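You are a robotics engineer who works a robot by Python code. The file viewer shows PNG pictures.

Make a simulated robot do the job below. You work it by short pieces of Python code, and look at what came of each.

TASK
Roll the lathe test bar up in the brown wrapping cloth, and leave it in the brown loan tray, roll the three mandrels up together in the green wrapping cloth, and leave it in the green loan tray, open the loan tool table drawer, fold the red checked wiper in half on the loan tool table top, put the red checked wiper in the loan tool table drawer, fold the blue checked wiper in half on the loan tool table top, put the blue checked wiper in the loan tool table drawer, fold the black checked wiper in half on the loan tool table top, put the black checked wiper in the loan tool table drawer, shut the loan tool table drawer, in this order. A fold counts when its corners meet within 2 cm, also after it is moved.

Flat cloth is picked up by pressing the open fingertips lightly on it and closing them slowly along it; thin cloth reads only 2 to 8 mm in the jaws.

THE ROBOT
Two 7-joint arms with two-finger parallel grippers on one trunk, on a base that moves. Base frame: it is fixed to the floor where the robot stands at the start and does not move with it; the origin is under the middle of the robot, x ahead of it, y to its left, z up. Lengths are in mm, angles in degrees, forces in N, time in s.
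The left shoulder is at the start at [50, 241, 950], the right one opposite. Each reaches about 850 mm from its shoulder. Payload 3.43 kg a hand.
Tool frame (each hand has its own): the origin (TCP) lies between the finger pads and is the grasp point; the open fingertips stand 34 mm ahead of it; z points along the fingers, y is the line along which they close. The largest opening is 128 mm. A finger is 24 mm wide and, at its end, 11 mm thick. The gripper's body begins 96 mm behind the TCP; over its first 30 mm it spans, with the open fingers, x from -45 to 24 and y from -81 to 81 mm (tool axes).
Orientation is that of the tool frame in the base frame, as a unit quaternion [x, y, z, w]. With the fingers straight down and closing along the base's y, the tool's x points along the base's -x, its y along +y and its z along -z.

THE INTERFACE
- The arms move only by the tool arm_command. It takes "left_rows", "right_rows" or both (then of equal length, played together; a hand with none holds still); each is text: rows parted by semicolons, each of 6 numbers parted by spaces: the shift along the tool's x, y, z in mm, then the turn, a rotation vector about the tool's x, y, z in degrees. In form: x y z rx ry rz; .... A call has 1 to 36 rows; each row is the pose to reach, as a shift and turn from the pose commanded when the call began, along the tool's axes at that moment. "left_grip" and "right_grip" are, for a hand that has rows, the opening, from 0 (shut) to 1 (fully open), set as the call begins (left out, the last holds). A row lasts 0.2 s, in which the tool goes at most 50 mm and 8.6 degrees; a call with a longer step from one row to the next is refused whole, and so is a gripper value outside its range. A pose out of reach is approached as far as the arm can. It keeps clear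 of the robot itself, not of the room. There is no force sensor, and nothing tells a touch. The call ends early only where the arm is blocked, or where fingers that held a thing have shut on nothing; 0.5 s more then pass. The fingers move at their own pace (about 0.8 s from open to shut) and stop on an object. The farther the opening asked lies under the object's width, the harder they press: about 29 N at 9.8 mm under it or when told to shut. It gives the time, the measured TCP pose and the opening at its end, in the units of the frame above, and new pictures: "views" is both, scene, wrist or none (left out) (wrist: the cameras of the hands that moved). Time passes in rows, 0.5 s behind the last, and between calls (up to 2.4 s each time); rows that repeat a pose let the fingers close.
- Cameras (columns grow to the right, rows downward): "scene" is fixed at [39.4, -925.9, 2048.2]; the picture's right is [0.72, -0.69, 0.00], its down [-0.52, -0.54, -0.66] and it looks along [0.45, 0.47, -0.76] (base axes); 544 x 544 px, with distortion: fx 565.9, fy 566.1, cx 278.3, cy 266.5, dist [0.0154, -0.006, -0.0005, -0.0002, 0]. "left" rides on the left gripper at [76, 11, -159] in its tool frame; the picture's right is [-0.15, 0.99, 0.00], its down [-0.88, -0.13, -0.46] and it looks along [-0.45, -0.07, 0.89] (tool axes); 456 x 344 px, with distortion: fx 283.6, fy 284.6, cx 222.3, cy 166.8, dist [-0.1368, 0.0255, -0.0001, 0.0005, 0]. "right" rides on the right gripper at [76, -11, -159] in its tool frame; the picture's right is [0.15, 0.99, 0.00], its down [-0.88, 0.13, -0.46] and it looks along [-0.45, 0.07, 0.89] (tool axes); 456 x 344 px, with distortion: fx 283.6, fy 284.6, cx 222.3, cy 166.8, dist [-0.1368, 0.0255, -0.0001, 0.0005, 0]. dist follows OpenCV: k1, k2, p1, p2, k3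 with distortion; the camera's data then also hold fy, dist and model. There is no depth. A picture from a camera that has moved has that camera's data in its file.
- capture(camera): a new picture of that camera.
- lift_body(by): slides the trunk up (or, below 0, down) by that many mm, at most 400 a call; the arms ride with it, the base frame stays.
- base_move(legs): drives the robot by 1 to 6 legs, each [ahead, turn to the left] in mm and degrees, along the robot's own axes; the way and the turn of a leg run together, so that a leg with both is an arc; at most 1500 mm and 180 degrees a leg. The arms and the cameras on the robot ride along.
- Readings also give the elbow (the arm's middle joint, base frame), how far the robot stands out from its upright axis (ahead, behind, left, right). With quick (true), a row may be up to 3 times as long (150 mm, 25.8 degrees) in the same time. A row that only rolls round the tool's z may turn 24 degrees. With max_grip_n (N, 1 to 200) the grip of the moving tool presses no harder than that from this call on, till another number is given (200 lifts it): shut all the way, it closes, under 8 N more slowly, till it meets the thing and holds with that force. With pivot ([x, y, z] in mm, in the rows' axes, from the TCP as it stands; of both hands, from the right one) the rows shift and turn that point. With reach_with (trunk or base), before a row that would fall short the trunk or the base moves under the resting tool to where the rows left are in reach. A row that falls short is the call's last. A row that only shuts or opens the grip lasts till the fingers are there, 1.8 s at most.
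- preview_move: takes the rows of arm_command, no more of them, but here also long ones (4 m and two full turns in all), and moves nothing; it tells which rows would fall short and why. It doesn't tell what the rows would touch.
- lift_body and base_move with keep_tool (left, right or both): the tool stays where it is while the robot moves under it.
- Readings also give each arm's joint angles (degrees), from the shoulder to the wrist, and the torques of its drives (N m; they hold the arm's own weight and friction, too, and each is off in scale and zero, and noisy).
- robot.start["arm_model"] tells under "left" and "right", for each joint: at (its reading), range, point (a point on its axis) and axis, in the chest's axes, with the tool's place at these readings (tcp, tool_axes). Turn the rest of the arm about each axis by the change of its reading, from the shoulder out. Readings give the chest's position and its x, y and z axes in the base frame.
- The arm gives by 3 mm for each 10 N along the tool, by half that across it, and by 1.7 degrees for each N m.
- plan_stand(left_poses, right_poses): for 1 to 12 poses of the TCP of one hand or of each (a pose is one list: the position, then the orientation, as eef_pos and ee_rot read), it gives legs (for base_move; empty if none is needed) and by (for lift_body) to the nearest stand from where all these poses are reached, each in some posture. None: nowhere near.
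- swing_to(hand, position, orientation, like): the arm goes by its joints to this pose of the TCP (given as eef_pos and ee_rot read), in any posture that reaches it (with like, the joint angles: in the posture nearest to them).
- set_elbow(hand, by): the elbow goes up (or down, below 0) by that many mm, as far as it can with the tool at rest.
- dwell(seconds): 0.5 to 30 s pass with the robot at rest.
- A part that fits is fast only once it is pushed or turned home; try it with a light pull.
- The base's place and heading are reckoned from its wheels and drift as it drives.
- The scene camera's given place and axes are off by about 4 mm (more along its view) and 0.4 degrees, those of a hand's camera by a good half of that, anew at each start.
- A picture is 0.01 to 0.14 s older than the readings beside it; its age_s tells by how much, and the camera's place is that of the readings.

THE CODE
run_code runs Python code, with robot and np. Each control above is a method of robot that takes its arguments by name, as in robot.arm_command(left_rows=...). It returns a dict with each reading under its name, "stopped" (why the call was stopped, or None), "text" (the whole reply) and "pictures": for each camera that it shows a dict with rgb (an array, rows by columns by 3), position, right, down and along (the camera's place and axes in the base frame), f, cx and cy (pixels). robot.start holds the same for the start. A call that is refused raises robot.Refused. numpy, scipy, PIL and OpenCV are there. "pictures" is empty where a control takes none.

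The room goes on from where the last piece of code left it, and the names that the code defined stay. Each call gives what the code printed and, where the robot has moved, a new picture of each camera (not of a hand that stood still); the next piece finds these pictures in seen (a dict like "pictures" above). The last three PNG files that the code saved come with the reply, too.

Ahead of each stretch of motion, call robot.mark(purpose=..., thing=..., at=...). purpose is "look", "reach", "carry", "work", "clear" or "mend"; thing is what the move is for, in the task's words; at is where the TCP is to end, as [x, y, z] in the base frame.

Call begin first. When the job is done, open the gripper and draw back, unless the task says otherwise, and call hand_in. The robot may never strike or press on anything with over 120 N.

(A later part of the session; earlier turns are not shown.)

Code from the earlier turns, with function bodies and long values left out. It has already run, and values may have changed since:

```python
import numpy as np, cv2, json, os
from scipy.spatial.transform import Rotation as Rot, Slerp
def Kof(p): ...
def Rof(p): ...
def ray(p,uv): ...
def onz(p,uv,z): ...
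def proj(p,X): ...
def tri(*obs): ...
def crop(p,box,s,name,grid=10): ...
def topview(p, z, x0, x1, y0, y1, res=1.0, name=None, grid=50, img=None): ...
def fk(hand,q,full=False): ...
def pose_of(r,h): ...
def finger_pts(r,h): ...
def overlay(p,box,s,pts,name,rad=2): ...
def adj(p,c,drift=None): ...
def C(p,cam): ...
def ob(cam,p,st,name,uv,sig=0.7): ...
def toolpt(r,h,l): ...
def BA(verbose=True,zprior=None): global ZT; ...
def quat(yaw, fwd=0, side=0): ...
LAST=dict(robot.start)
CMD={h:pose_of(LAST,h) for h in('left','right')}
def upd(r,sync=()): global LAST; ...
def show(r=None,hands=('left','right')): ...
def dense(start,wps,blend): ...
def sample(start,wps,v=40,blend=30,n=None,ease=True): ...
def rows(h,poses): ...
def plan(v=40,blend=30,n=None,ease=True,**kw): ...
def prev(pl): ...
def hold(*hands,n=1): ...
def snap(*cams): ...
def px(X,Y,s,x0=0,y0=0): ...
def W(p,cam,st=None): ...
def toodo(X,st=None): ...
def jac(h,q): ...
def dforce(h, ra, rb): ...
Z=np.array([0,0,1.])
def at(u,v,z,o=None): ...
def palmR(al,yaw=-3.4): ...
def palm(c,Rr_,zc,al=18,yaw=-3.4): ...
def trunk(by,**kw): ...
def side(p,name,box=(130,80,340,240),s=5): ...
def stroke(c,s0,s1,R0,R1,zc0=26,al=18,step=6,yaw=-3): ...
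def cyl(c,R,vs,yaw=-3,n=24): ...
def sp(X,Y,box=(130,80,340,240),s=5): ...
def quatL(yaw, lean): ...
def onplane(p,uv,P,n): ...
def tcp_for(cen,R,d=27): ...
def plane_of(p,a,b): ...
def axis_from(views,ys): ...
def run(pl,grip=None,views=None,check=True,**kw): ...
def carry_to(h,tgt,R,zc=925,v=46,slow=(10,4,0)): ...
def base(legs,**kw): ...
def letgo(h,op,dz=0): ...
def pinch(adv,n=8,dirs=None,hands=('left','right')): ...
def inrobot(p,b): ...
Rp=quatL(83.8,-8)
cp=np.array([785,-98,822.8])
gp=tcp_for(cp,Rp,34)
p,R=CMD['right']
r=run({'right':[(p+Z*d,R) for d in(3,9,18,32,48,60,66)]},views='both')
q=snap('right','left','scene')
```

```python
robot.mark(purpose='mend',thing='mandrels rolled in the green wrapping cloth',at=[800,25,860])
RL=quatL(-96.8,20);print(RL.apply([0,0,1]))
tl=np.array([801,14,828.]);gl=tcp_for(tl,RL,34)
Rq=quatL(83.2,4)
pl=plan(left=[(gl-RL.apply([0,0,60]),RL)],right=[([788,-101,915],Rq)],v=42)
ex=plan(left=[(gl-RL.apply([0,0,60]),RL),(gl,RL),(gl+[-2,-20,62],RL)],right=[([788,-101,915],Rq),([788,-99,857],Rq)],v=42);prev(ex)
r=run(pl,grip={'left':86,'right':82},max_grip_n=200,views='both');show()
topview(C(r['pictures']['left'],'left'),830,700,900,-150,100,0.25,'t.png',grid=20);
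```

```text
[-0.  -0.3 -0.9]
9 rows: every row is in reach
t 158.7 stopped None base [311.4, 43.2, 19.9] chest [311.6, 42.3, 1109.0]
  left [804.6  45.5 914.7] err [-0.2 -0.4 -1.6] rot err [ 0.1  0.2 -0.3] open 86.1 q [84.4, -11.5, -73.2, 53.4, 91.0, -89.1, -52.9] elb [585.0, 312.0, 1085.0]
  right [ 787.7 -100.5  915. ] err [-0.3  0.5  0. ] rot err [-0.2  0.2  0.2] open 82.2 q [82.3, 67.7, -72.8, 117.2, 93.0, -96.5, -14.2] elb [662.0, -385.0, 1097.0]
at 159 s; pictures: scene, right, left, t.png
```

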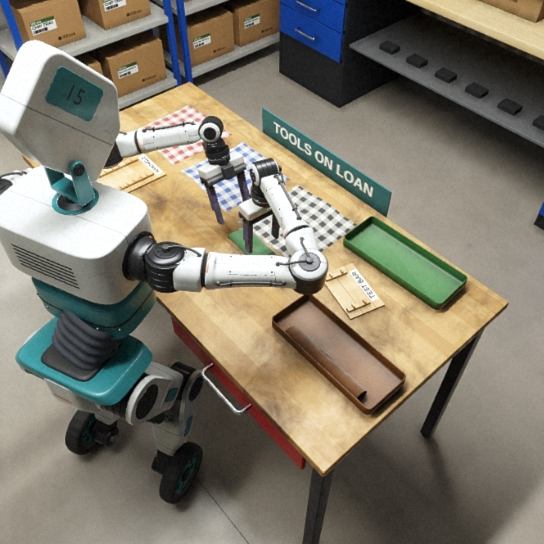

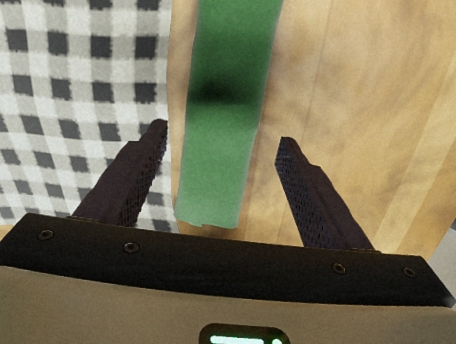

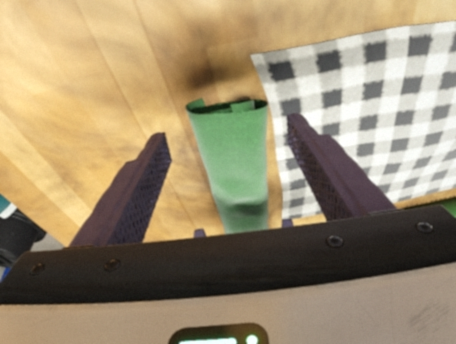

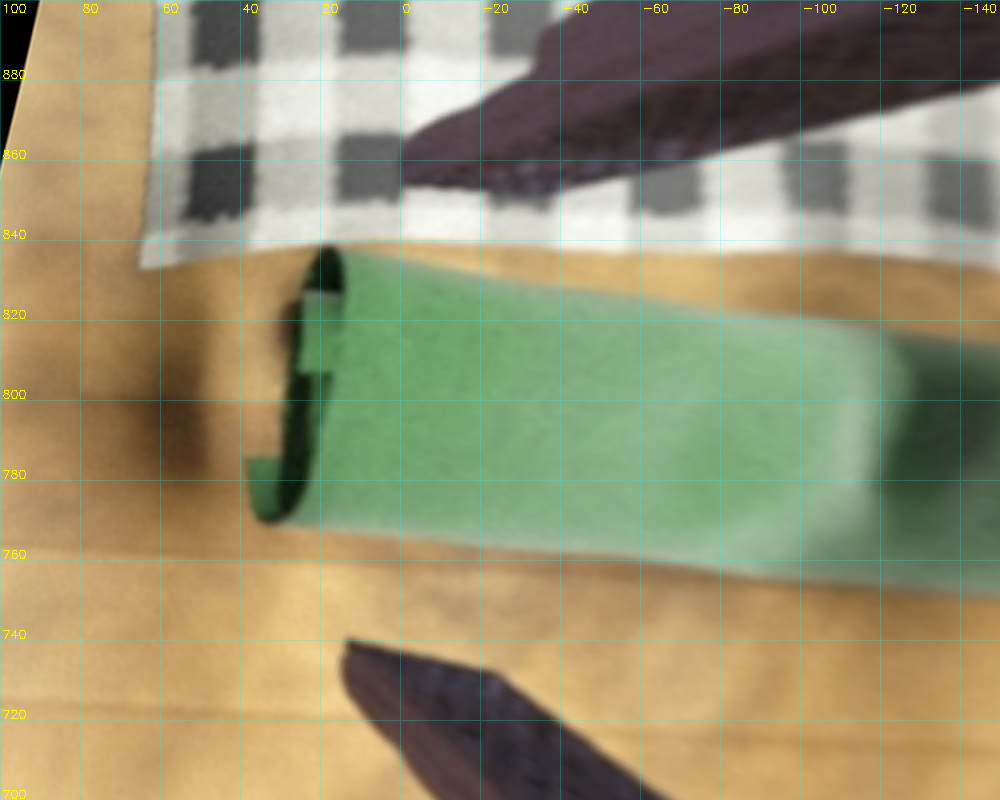

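```python
tl=np.array([801.5,9,827.5]);gl=tcp_for(tl,RL,34)
run(plan(left=[(gl-RL.apply([0,0,30]),RL),(gl,RL)],v=20,blend=5),grip={'left':78})
r=run(hold('left'),grip={'left':0},views='wrist');show()
q=snap('right');crop(q['right'],(130,60,330,240),5,'r1.png',0)
```

```text
t 162.6 stopped None base [311.4, 43.3, 19.9] chest [311.5, 42.5, 1109.4]
  left [803.   20.6 858.6] err [ 0.1  0.1 -0.8] rot err [0.1 0.3 0.2] open 5.5 q [79.6, -14.7, -77.6, 50.6, 88.7, -83.1, -53.2] elb [583.0, 293.0, 1060.0]
  right [ 787.7 -100.6  915.1] err [-0.3  0.4  0.1] rot err [-0.2  0.2  0.2] open 82.2 q [82.2, 67.7, -72.9, 117.2, 92.9, -96.5, -14.1] elb [662.0, -385.0, 1097.0]
at 163 s; pictures: scene, left, r1.png
```

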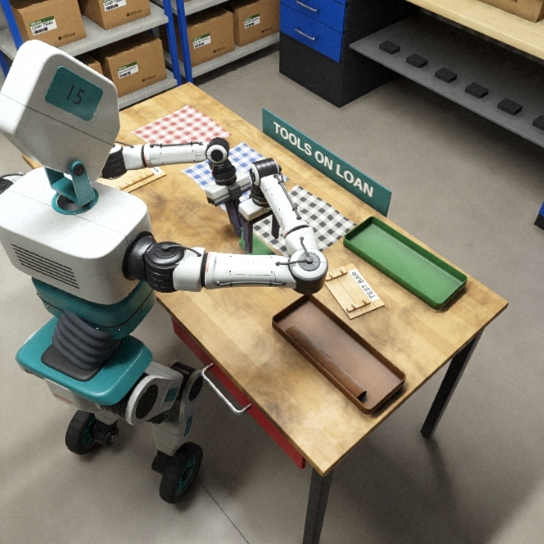

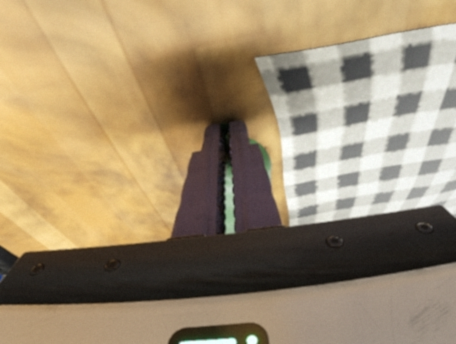

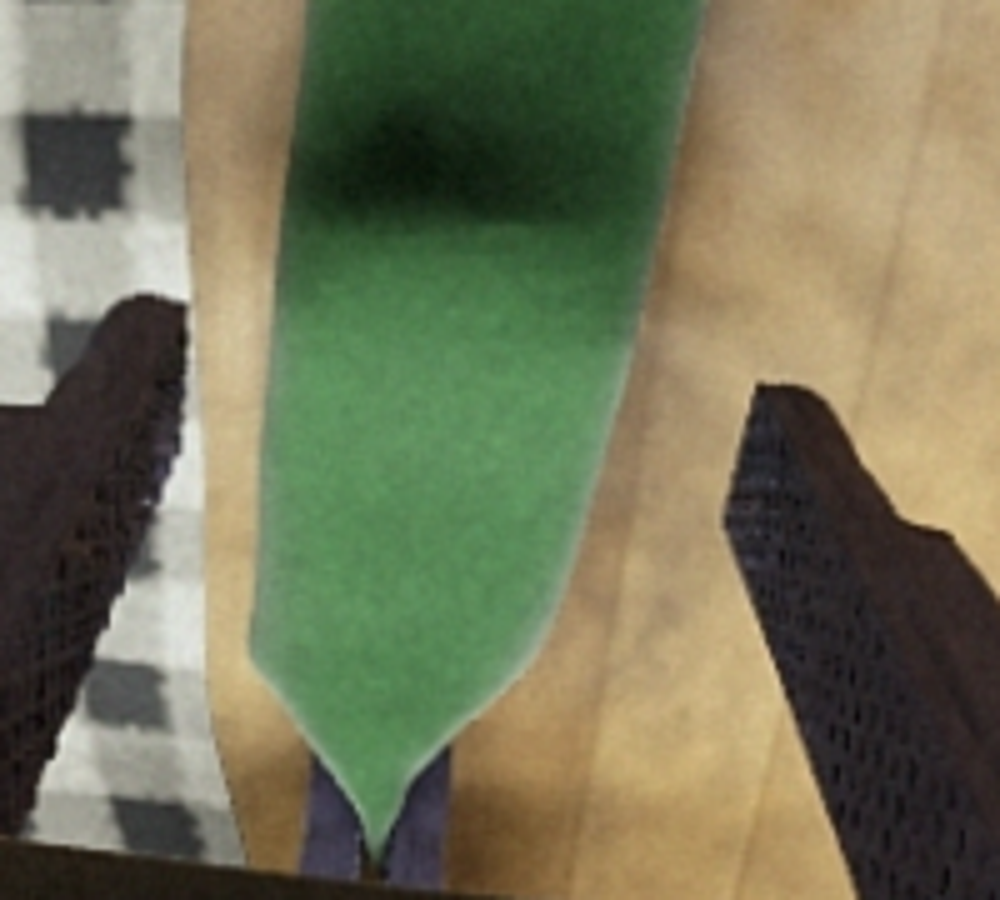

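```python
p,R=CMD['left']
r=run(plan(left=[(p+[-1,-7,45],R)],v=10),views='wrist');show()
q=snap('right');crop(q['right'],(130,0,330,240),4,'r1.png',0);crop(seen['scene'] if False else snap('scene')['scene'],(200,190,330,310),7,'s.png',0)
topview(C(q['right'],'right'),845,700,900,-250,60,0.33,'t.png',grid=20);
```

```text
t 164.3 stopped None base [311.4, 43.3, 19.9] chest [311.8, 42.4, 1109.4]
  left [802.1  13.3 903.6] err [ 0.2 -0.2 -0.8] rot err [0.2 0.2 0.3] open 4.2 q [83.8, -16.2, -74.5, 50.0, 89.9, -87.1, -51.3] elb [586.0, 286.0, 1083.0]
  right [ 787.9 -100.6  915. ] err [-0.1  0.4  0. ] rot err [-0.2  0.2  0.2] open 82.2 q [82.3, 67.7, -72.9, 117.2, 92.9, -96.6, -14.1] elb [662.0, -385.0, 1097.0]
at 164 s; pictures: scene, left, r1.png, s.png, t.png
```

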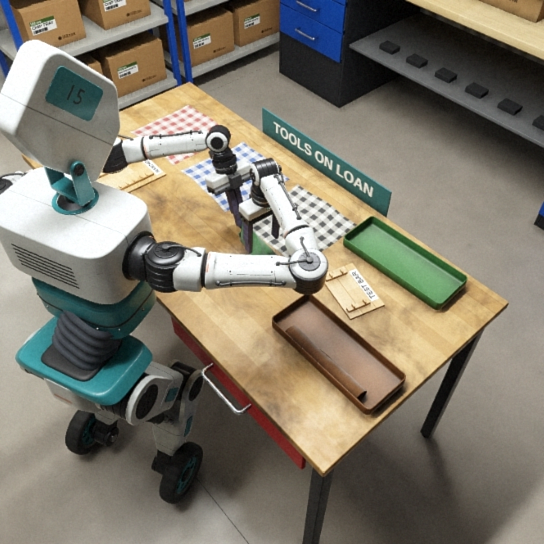

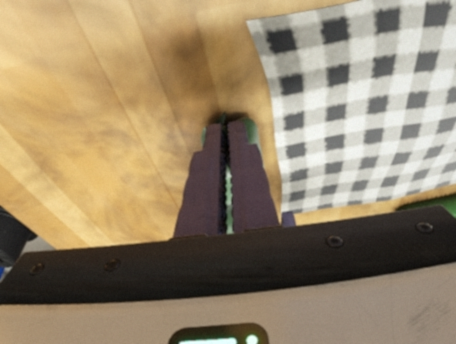

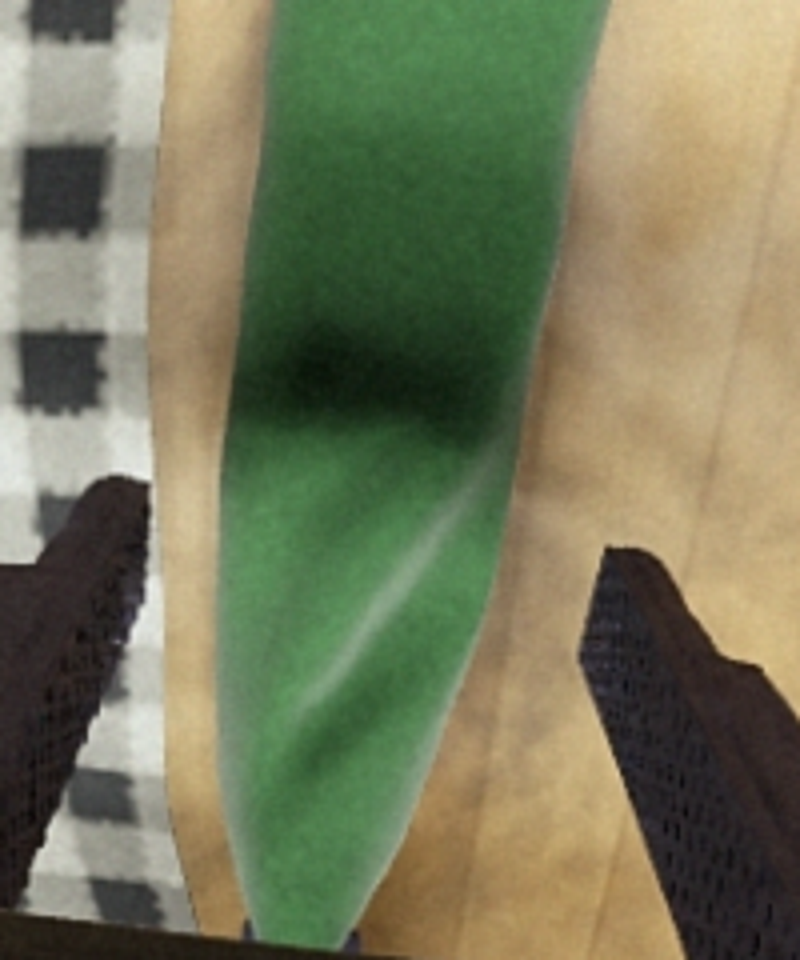

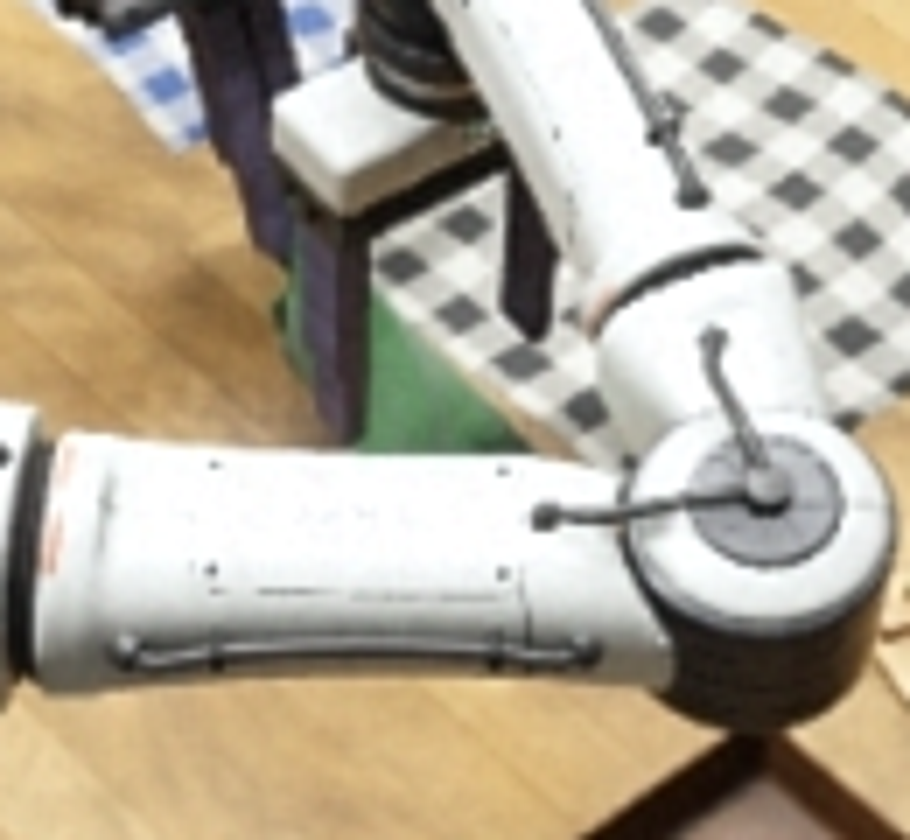

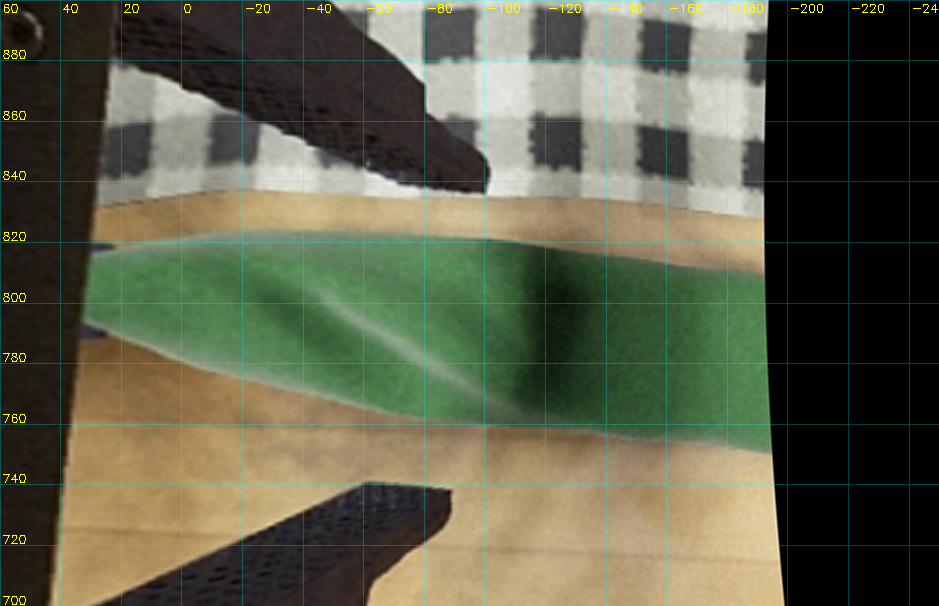

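```python
p,R=CMD['left']
Rq=quatL(83.5,4);gq=tcp_for([790.5,-98,822.6],Rq,34)
robot.mark(purpose='mend',thing='mandrels rolled in the green wrapping cloth',at=list(np.round(gq)))
run(plan(left=[(p+[0,-4,18],R)],right=[(gq,Rq)],v=16),grip={'right':73});show()
r=run(hold('right'),grip={'right':0},views='both');show()
crop(r['pictures']['right'],(130,0,330,240),4,'r1.png',0);crop(r['pictures']['scene'],(200,190,330,310),7,'s.png',0)
```

```text
t 165.6 stopped None base [311.4, 43.2, 19.9] chest [311.7, 42.4, 1109.4]
  left [802.    9.2 921.6] err [ 0.1 -0.3 -0.8] rot err [ 0.3 -0.   0.1] open 4.2 q [85.6, -16.9, -73.2, 49.5, 90.3, -88.4, -50.8] elb [587.0, 283.0, 1093.0]
  right [ 790.5 -100.3  856.2] err [ 0.3  0.1 -0.3] rot err [-0.2  0.2 -0.1] open 73.1 q [75.2, 67.9, -76.1, 117.0, 86.2, -89.0, -15.2] elb [659.0, -386.0, 1080.0]
t 167.4 stopped None base [311.4, 43.2, 19.9] chest [311.6, 42.4, 1109.4]
  left [802.2   9.5 921.6] err [ 0.3 -0.  -0.8] rot err [ 0.1 -0.   0.2] open 3.8 q [85.5, -16.9, -73.2, 49.6, 90.4, -88.3, -50.8] elb [587.0, 283.0, 1093.0]
  right [ 790.5 -100.8  856.7] err [ 0.3 -0.4  0.2] rot err [-0.   0.1 -0.1] open 32.5 q [75.1, 68.2, -75.9, 117.1, 86.4, -88.8, -15.6] elb [658.0, -387.0, 1080.0]
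at 167 s; pictures: scene, right, left, r1.png, s.png
```

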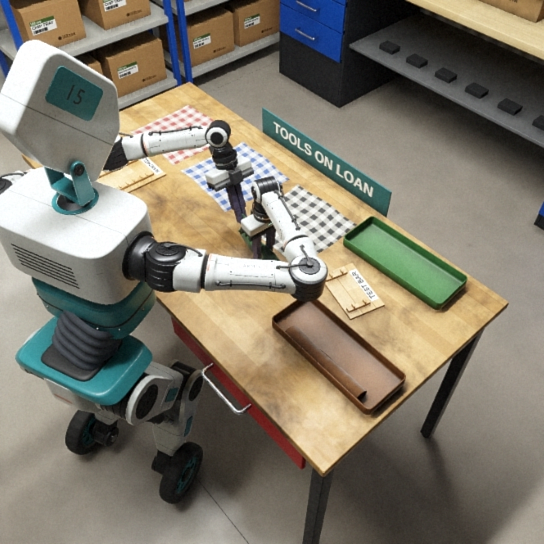

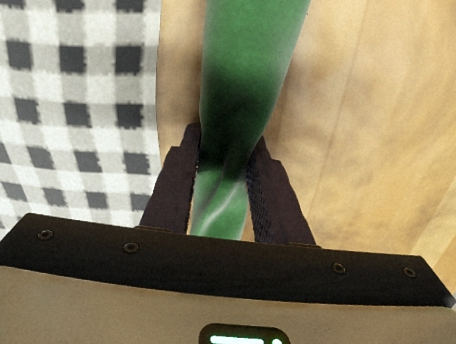

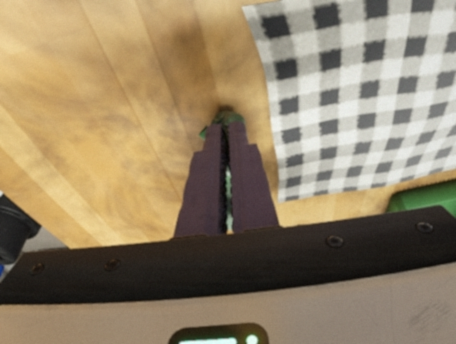

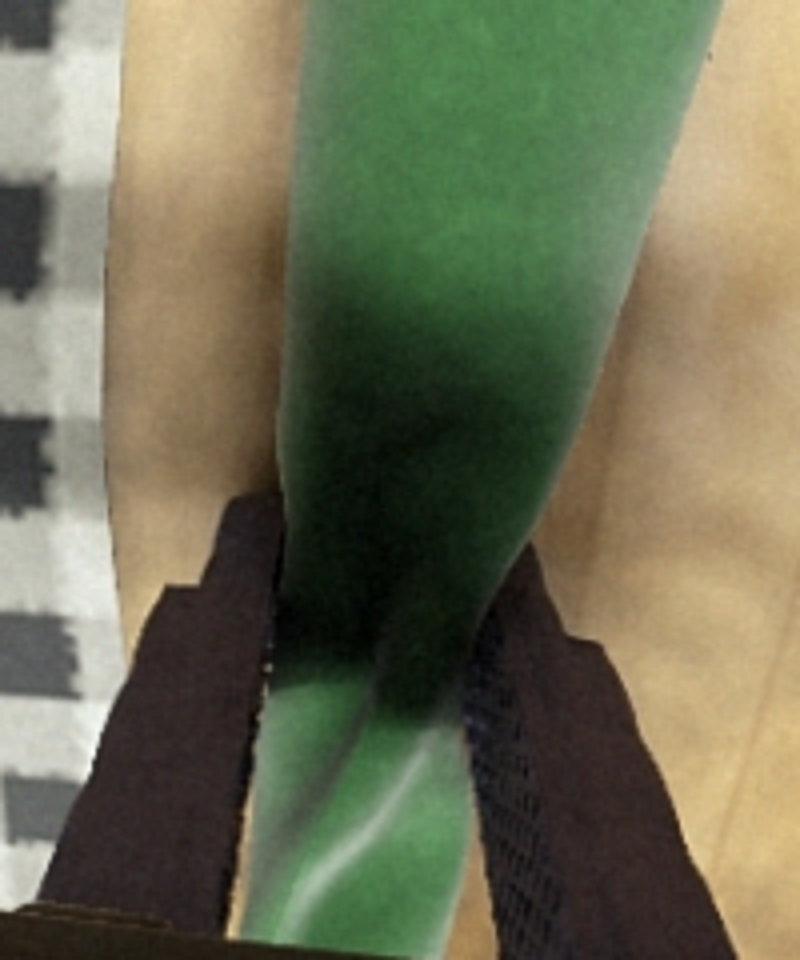

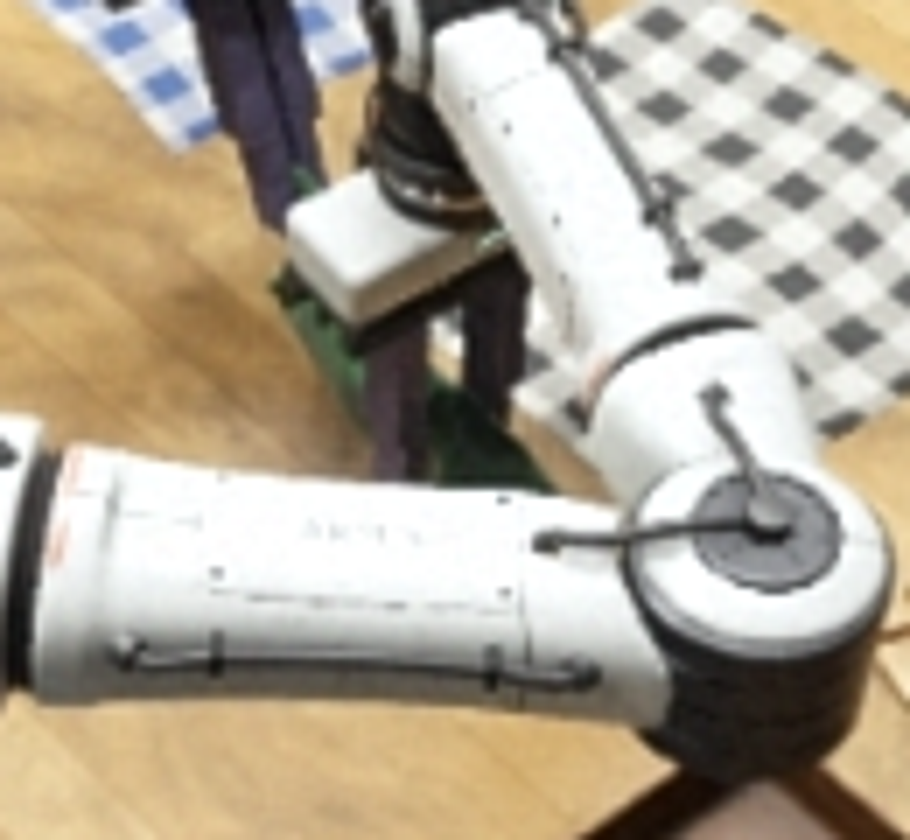

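```python
robot.mark(purpose='clear',thing='green wrapping cloth',at=[815,110,905])
p,R=CMD['left']
sl=[(p,R)]+sample((p,R),[(p+[5,45,12],R),([812,110,900],quatL(-96.8,52))],40,15)
r=run({'left':sl},grip={'left':90},views='wrist');show()
side(r['pictures']['left'],'l1.png',box=(140,70,320,240),s=6)
```

```text
t 170.6 stopped None base [311.4, 43.2, 19.9] chest [311.5, 42.4, 1110.5]
  left [812.2 109.1 899.2] err [ 0.2 -0.9 -0.8] rot err [0.2 0.1 0.1] open 90.0 q [68.8, 3.9, -59.2, 54.3, 105.2, -84.0, -73.2] elb [551.0, 389.0, 1008.0]
  right [ 790.6 -100.8  856.5] err [ 0.4 -0.4 -0. ] rot err [-0.   0.1 -0.1] open 32.2 q [75.0, 68.2, -76.0, 117.0, 86.2, -88.7, -15.6] elb [658.0, -387.0, 1081.0]
at 171 s; pictures: scene, left, l1.png
```

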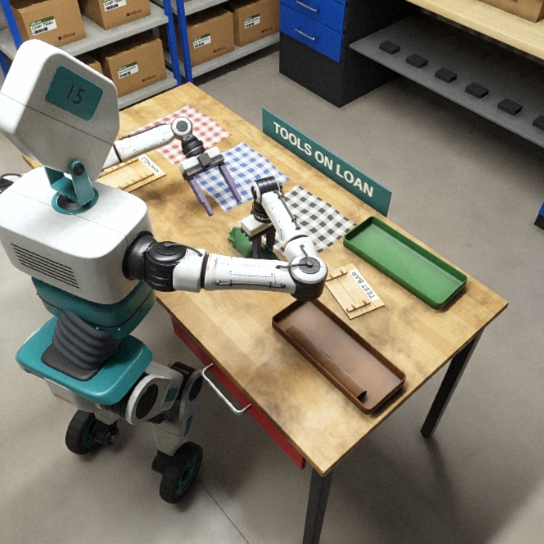

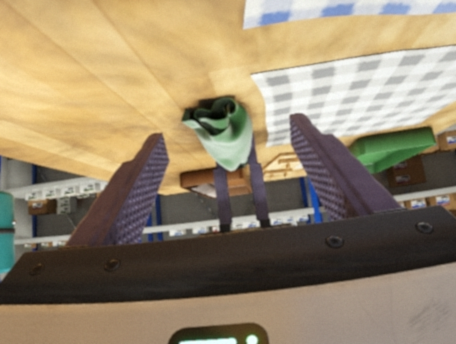

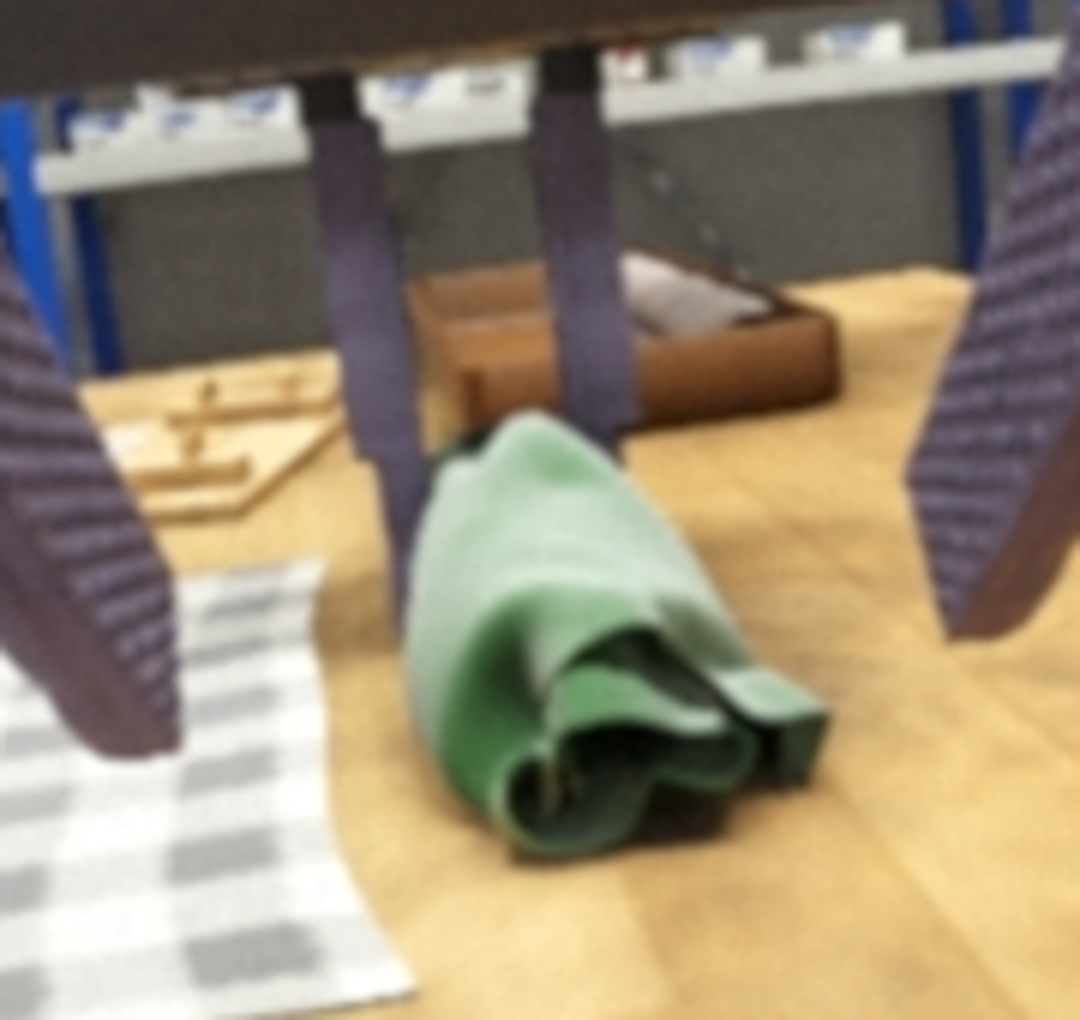

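```python
robot.mark(purpose='carry',thing='mandrels rolled in the green wrapping cloth',at=[1047,-383,863])
p,R=CMD['right'];ra=dict(LAST)
r=run({'right':[(p+Z*d,R) for d in(2,5,9,14,19,23,26)]},views='wrist');show(hands=['right']);print(dforce('right',ra,LAST))
q=snap('left');side(q['left'],'l1.png',box=(140,70,320,240),s=6)
```

```text
t 172.6 stopped None base [311.4, 43.3, 19.9] chest [312.0, 42.3, 1110.5]
  right [790.6 -99.9 882.2] err [ 0.4  0.5 -0.3] rot err [-0.1  0.1  0.1] open 19.9 q [77.5, 67.9, -73.9, 117.3, 88.8, -92.3, -15.1] elb [659.9, -386.0, 1087.0]
[-1.5 -0.8 -5.8]
at 173 s; pictures: scene, right, l1.png
```

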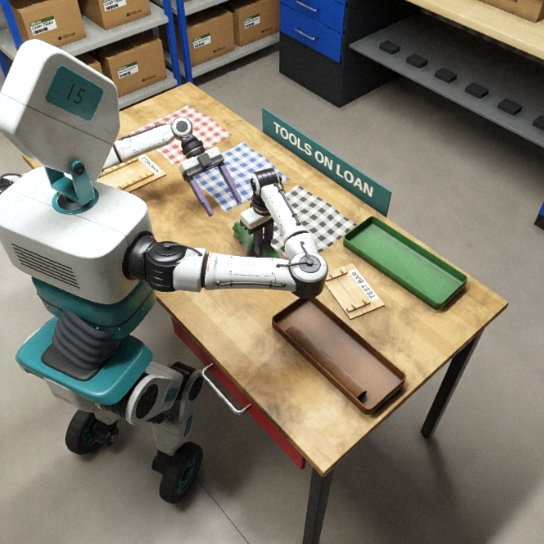

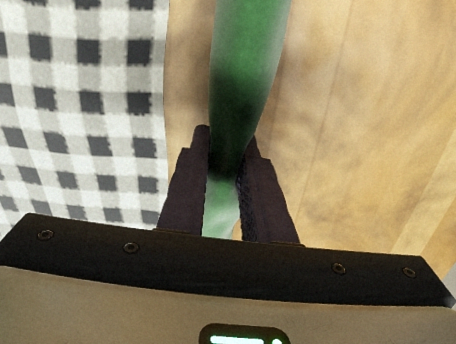

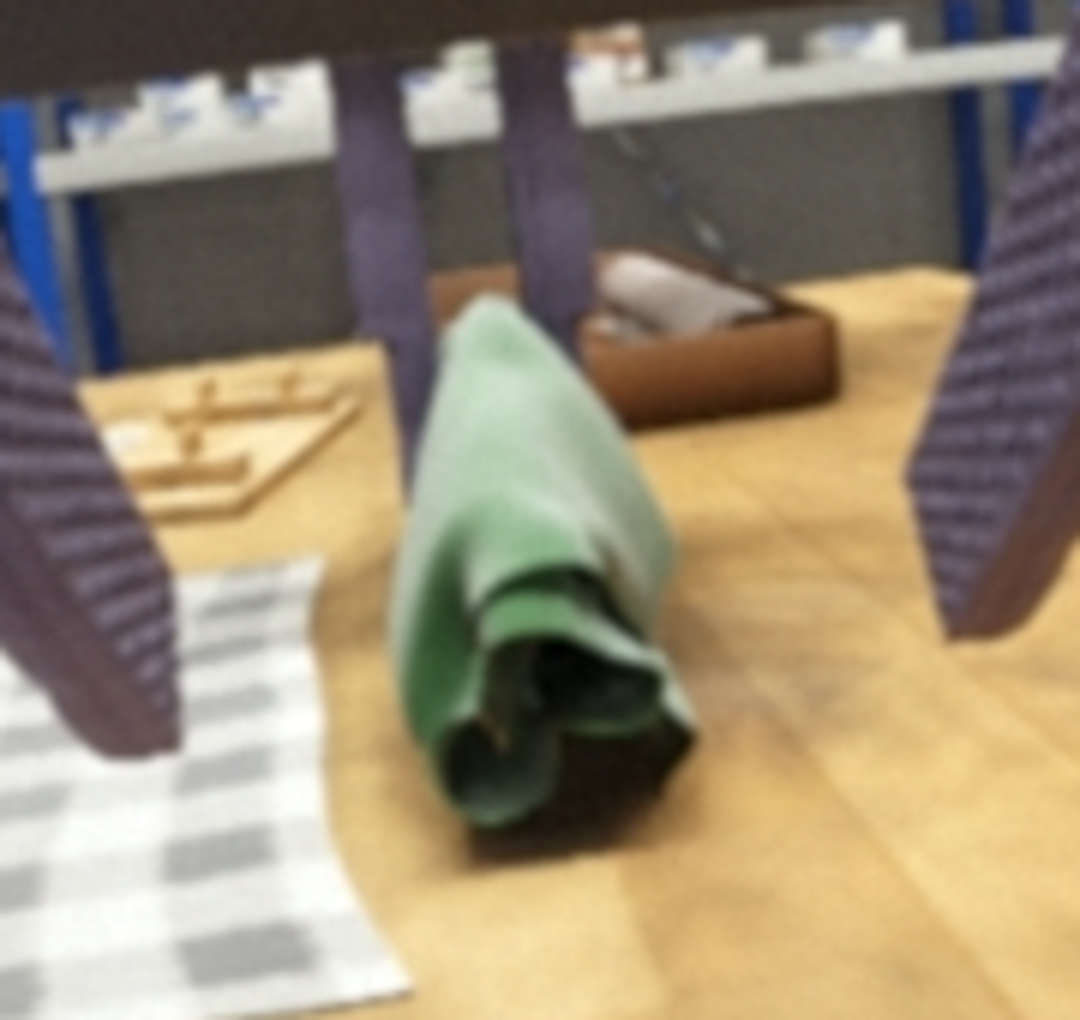

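```python
p,R=CMD['right']
r=run({'right':[(p+Z*d,R) for d in(3,8,15,22,28,32)]},views='both');show(hands=['right']);print(dforce('right',ra,LAST))
q=snap('left');side(q['left'],'l1.png',box=(140,70,320,240),s=6);crop(r['pictures']['scene'],(200,190,330,310),7,'s.png',0)
```

```text
t 174.6 stopped None base [311.4, 43.3, 19.9] chest [312.0, 42.3, 1110.5]
  right [ 790.3 -100.7  914.3] err [ 0.1 -0.3 -0.2] rot err [-0.1  0.1  0.1] open 19.9 q [80.7, 67.4, -71.3, 116.8, 92.3, -96.8, -14.7] elb [663.0, -384.0, 1095.0]
[-1.1  0.1 -7.9]
at 175 s; pictures: scene, right, l1.png, s.png
```

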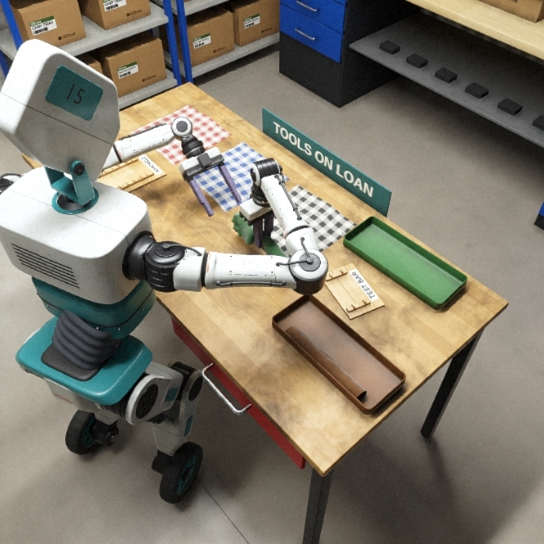

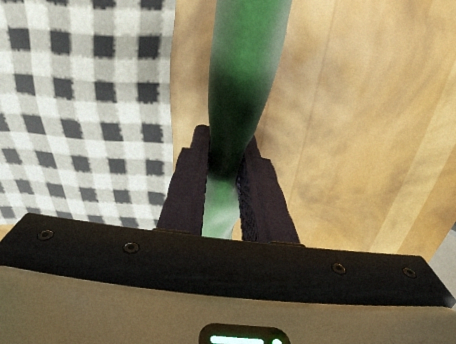

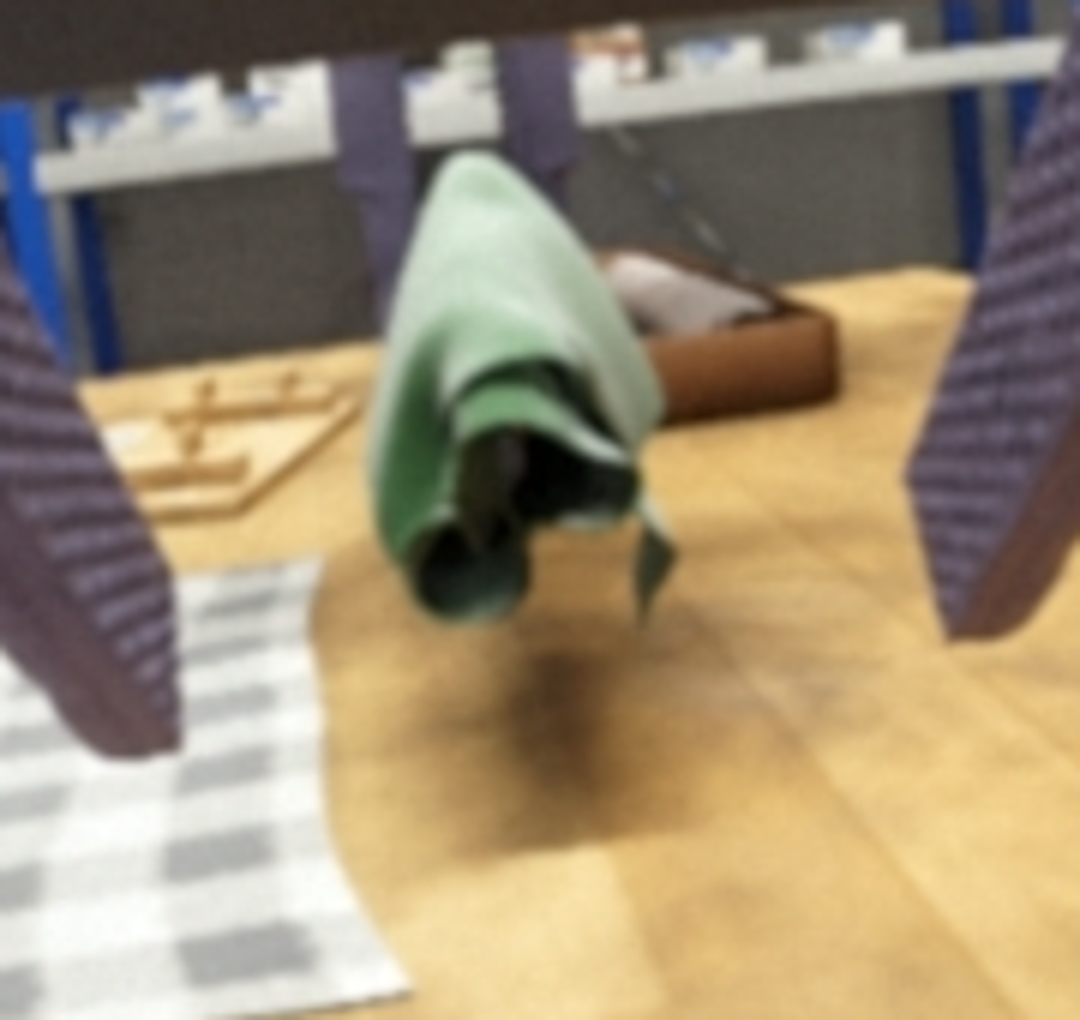

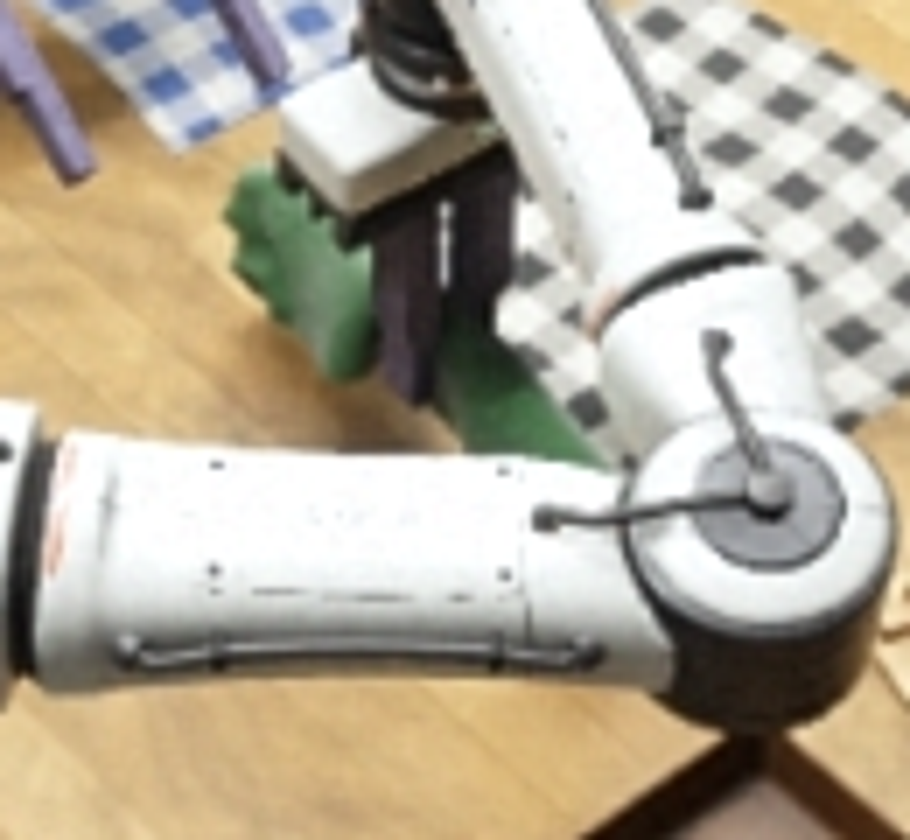

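```python
lc=C(q['left'],'left')
bx=(140,70,320,240)
for n,uv,y in(('end top',(540,360),20),('end bottom',(470,620),20),('flap',(645,620),25),('top at fingers',(475,152),-85),('bulge',(655,420),-55)):
    print(n,onplane(lc,sp(*uv,box=bx,s=6),np.array([0,y,0.]),np.array([0,1.,0])))
crop(seen['scene'],(260,250,330,310),12,'s.png',0)
```

```text
end top [796.8  20.  898.1]
end bottom [812.5  20.  859.2]
flap [785.8  25.  856. ]
top at fingers [787.2 -85.  927.6]
bulge [761.6 -55.  871.1]
at 175 s; pictures: s.png
```

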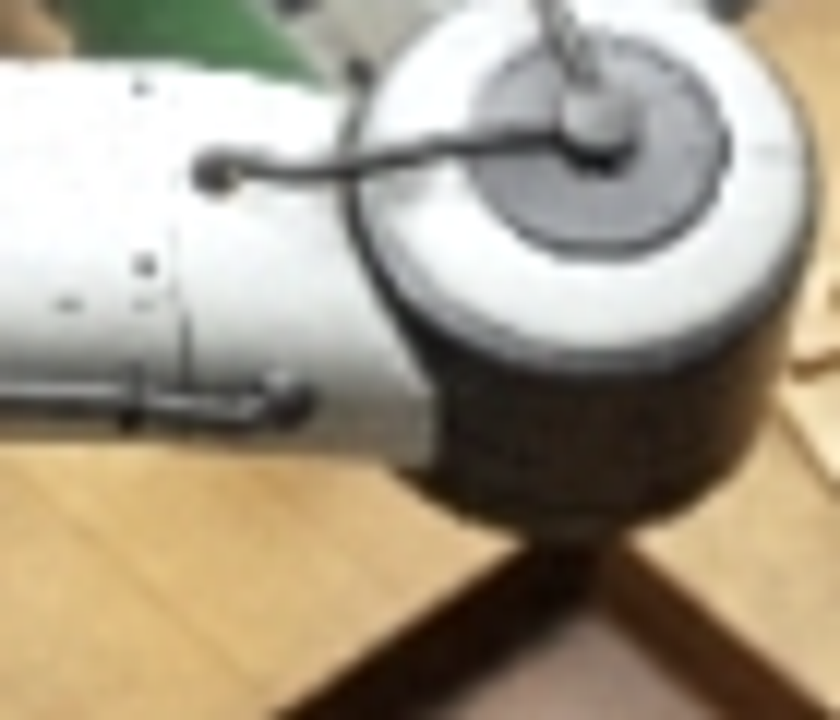

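```python
Rd=Rot.from_euler('y',-22,degrees=True)*quatL(89.3,4)
h1=tcp_for([1076,-385,905],Rd,34)
Rw=[([800,-115,948],None),(tcp_for([1040,-365,915],Rd,34),Rd),(h1,Rd)]
prev(plan(right=Rw+[(tcp_for([1078,-385,848],Rd,34),Rd),(tcp_for([1056,-385,835],Rd,34),Rd)],v=36,blend=20))
r=run(plan(right=Rw,v=34,blend=22),views='both');show(hands=['right'])
topview(C(r['pictures']['right'],'right'),851,960,1180,-520,-190,0.33,'t.png',grid=20);
crop(r['pictures']['scene'],(335,190,480,320),7,'s.png',0)
```

```text
15 rows: every row is in reach
t 178.9 stopped None base [311.4, 43.3, 19.9] chest [312.3, 42.0, 1109.9]
  right [1062.9 -387.9  936.4] err [-0.4 -0.5 -0. ] rot err [-0.   0.3  0.1] open 19.8 q [85.9, 62.4, -67.5, 40.4, 79.7, -79.2, -94.1] elb [681.0, -364.0, 1106.0]
at 179 s; pictures: scene, right, t.png, s.png
```

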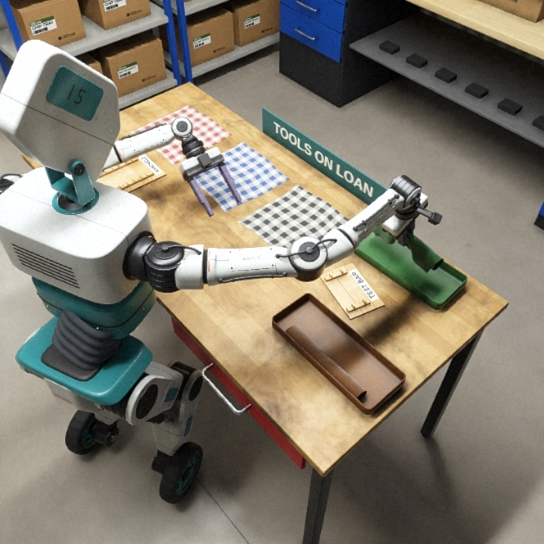

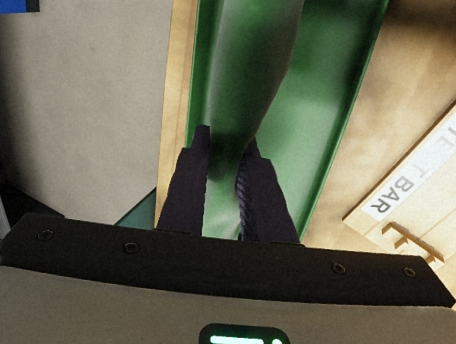

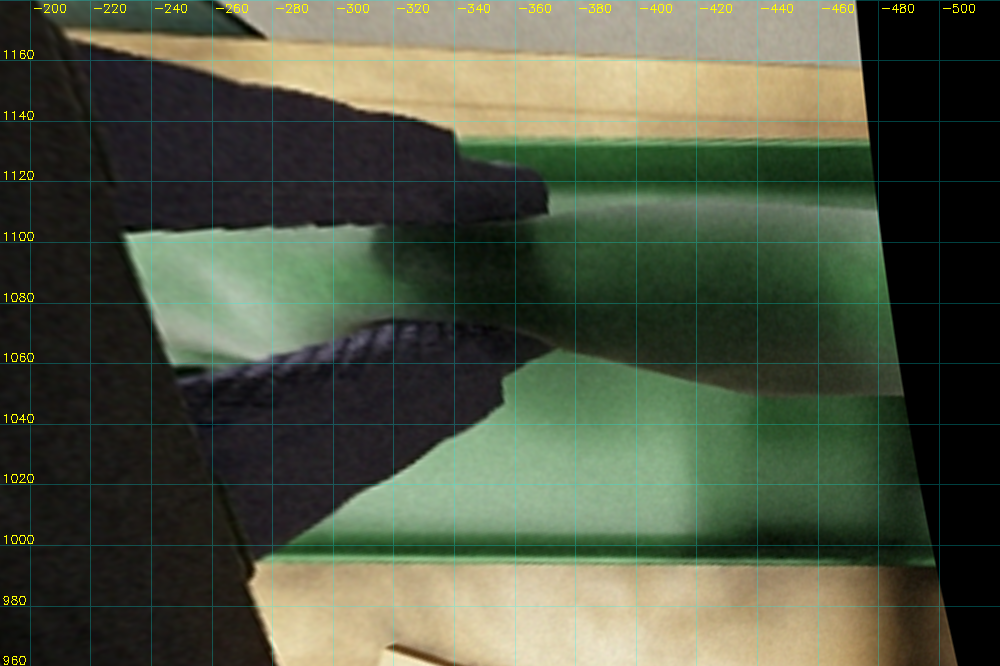

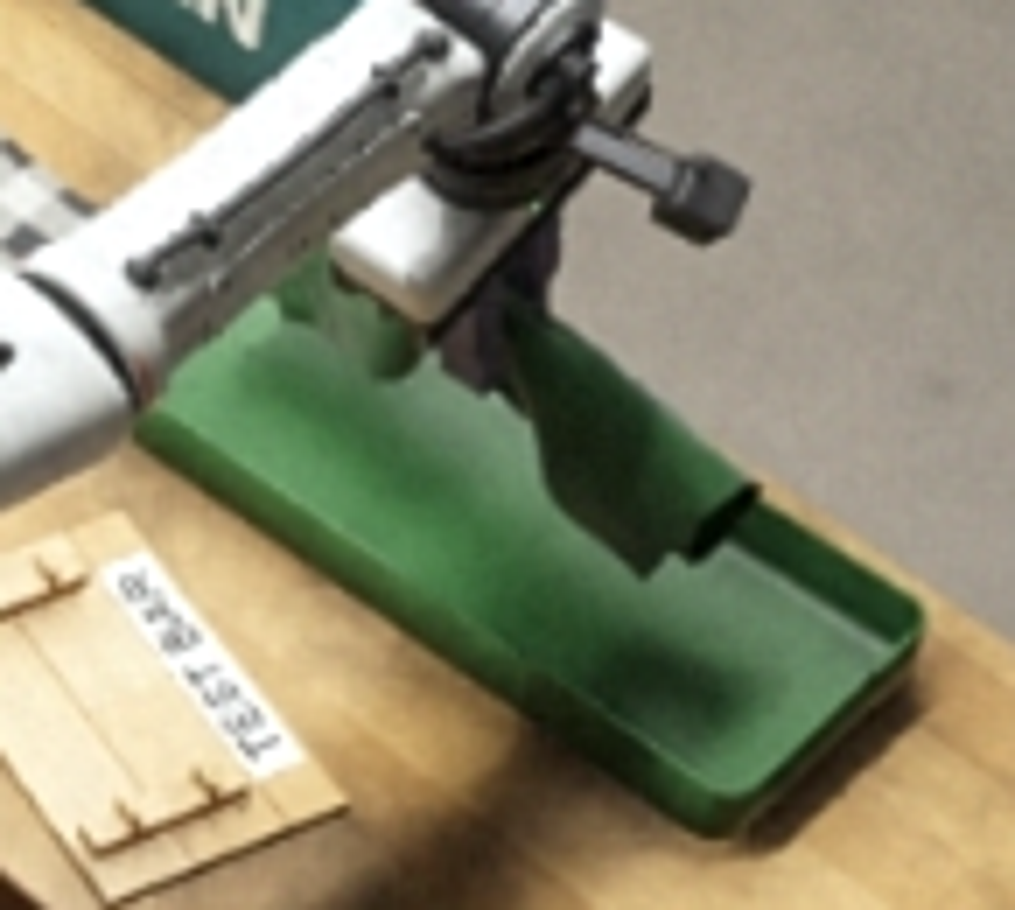

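```python
ra=dict(LAST)
pl=plan(right=[(tcp_for([1086,-387,862],Rd,34),Rd),(tcp_for([1076,-387,849],Rd,34),Rd),(tcp_for([1058,-387,843],Rd,34),Rd),(tcp_for([1056,-387,838],Rd,34),Rd)],v=12,blend=4)
r=run(pl,views='both');show(hands=['right']);print(dforce('right',ra,LAST))
crop(r['pictures']['scene'],(335,190,480,320),7,'s.png',0)
```

```text
t 181.1 stopped None base [311.4, 43.3, 19.9] chest [312.1, 42.1, 1109.9]
  right [1042.3 -389.2  870.5] err [-1.   0.2  1.1] rot err [ 0.1 -0.1 -0.1] open 19.8 q [72.6, 69.2, -65.8, 52.0, 84.2, -70.3, -89.5] elb [653.0, -392.0, 1080.0]
[4.  4.  1.2]
at 181 s; pictures: scene, right, s.png
```

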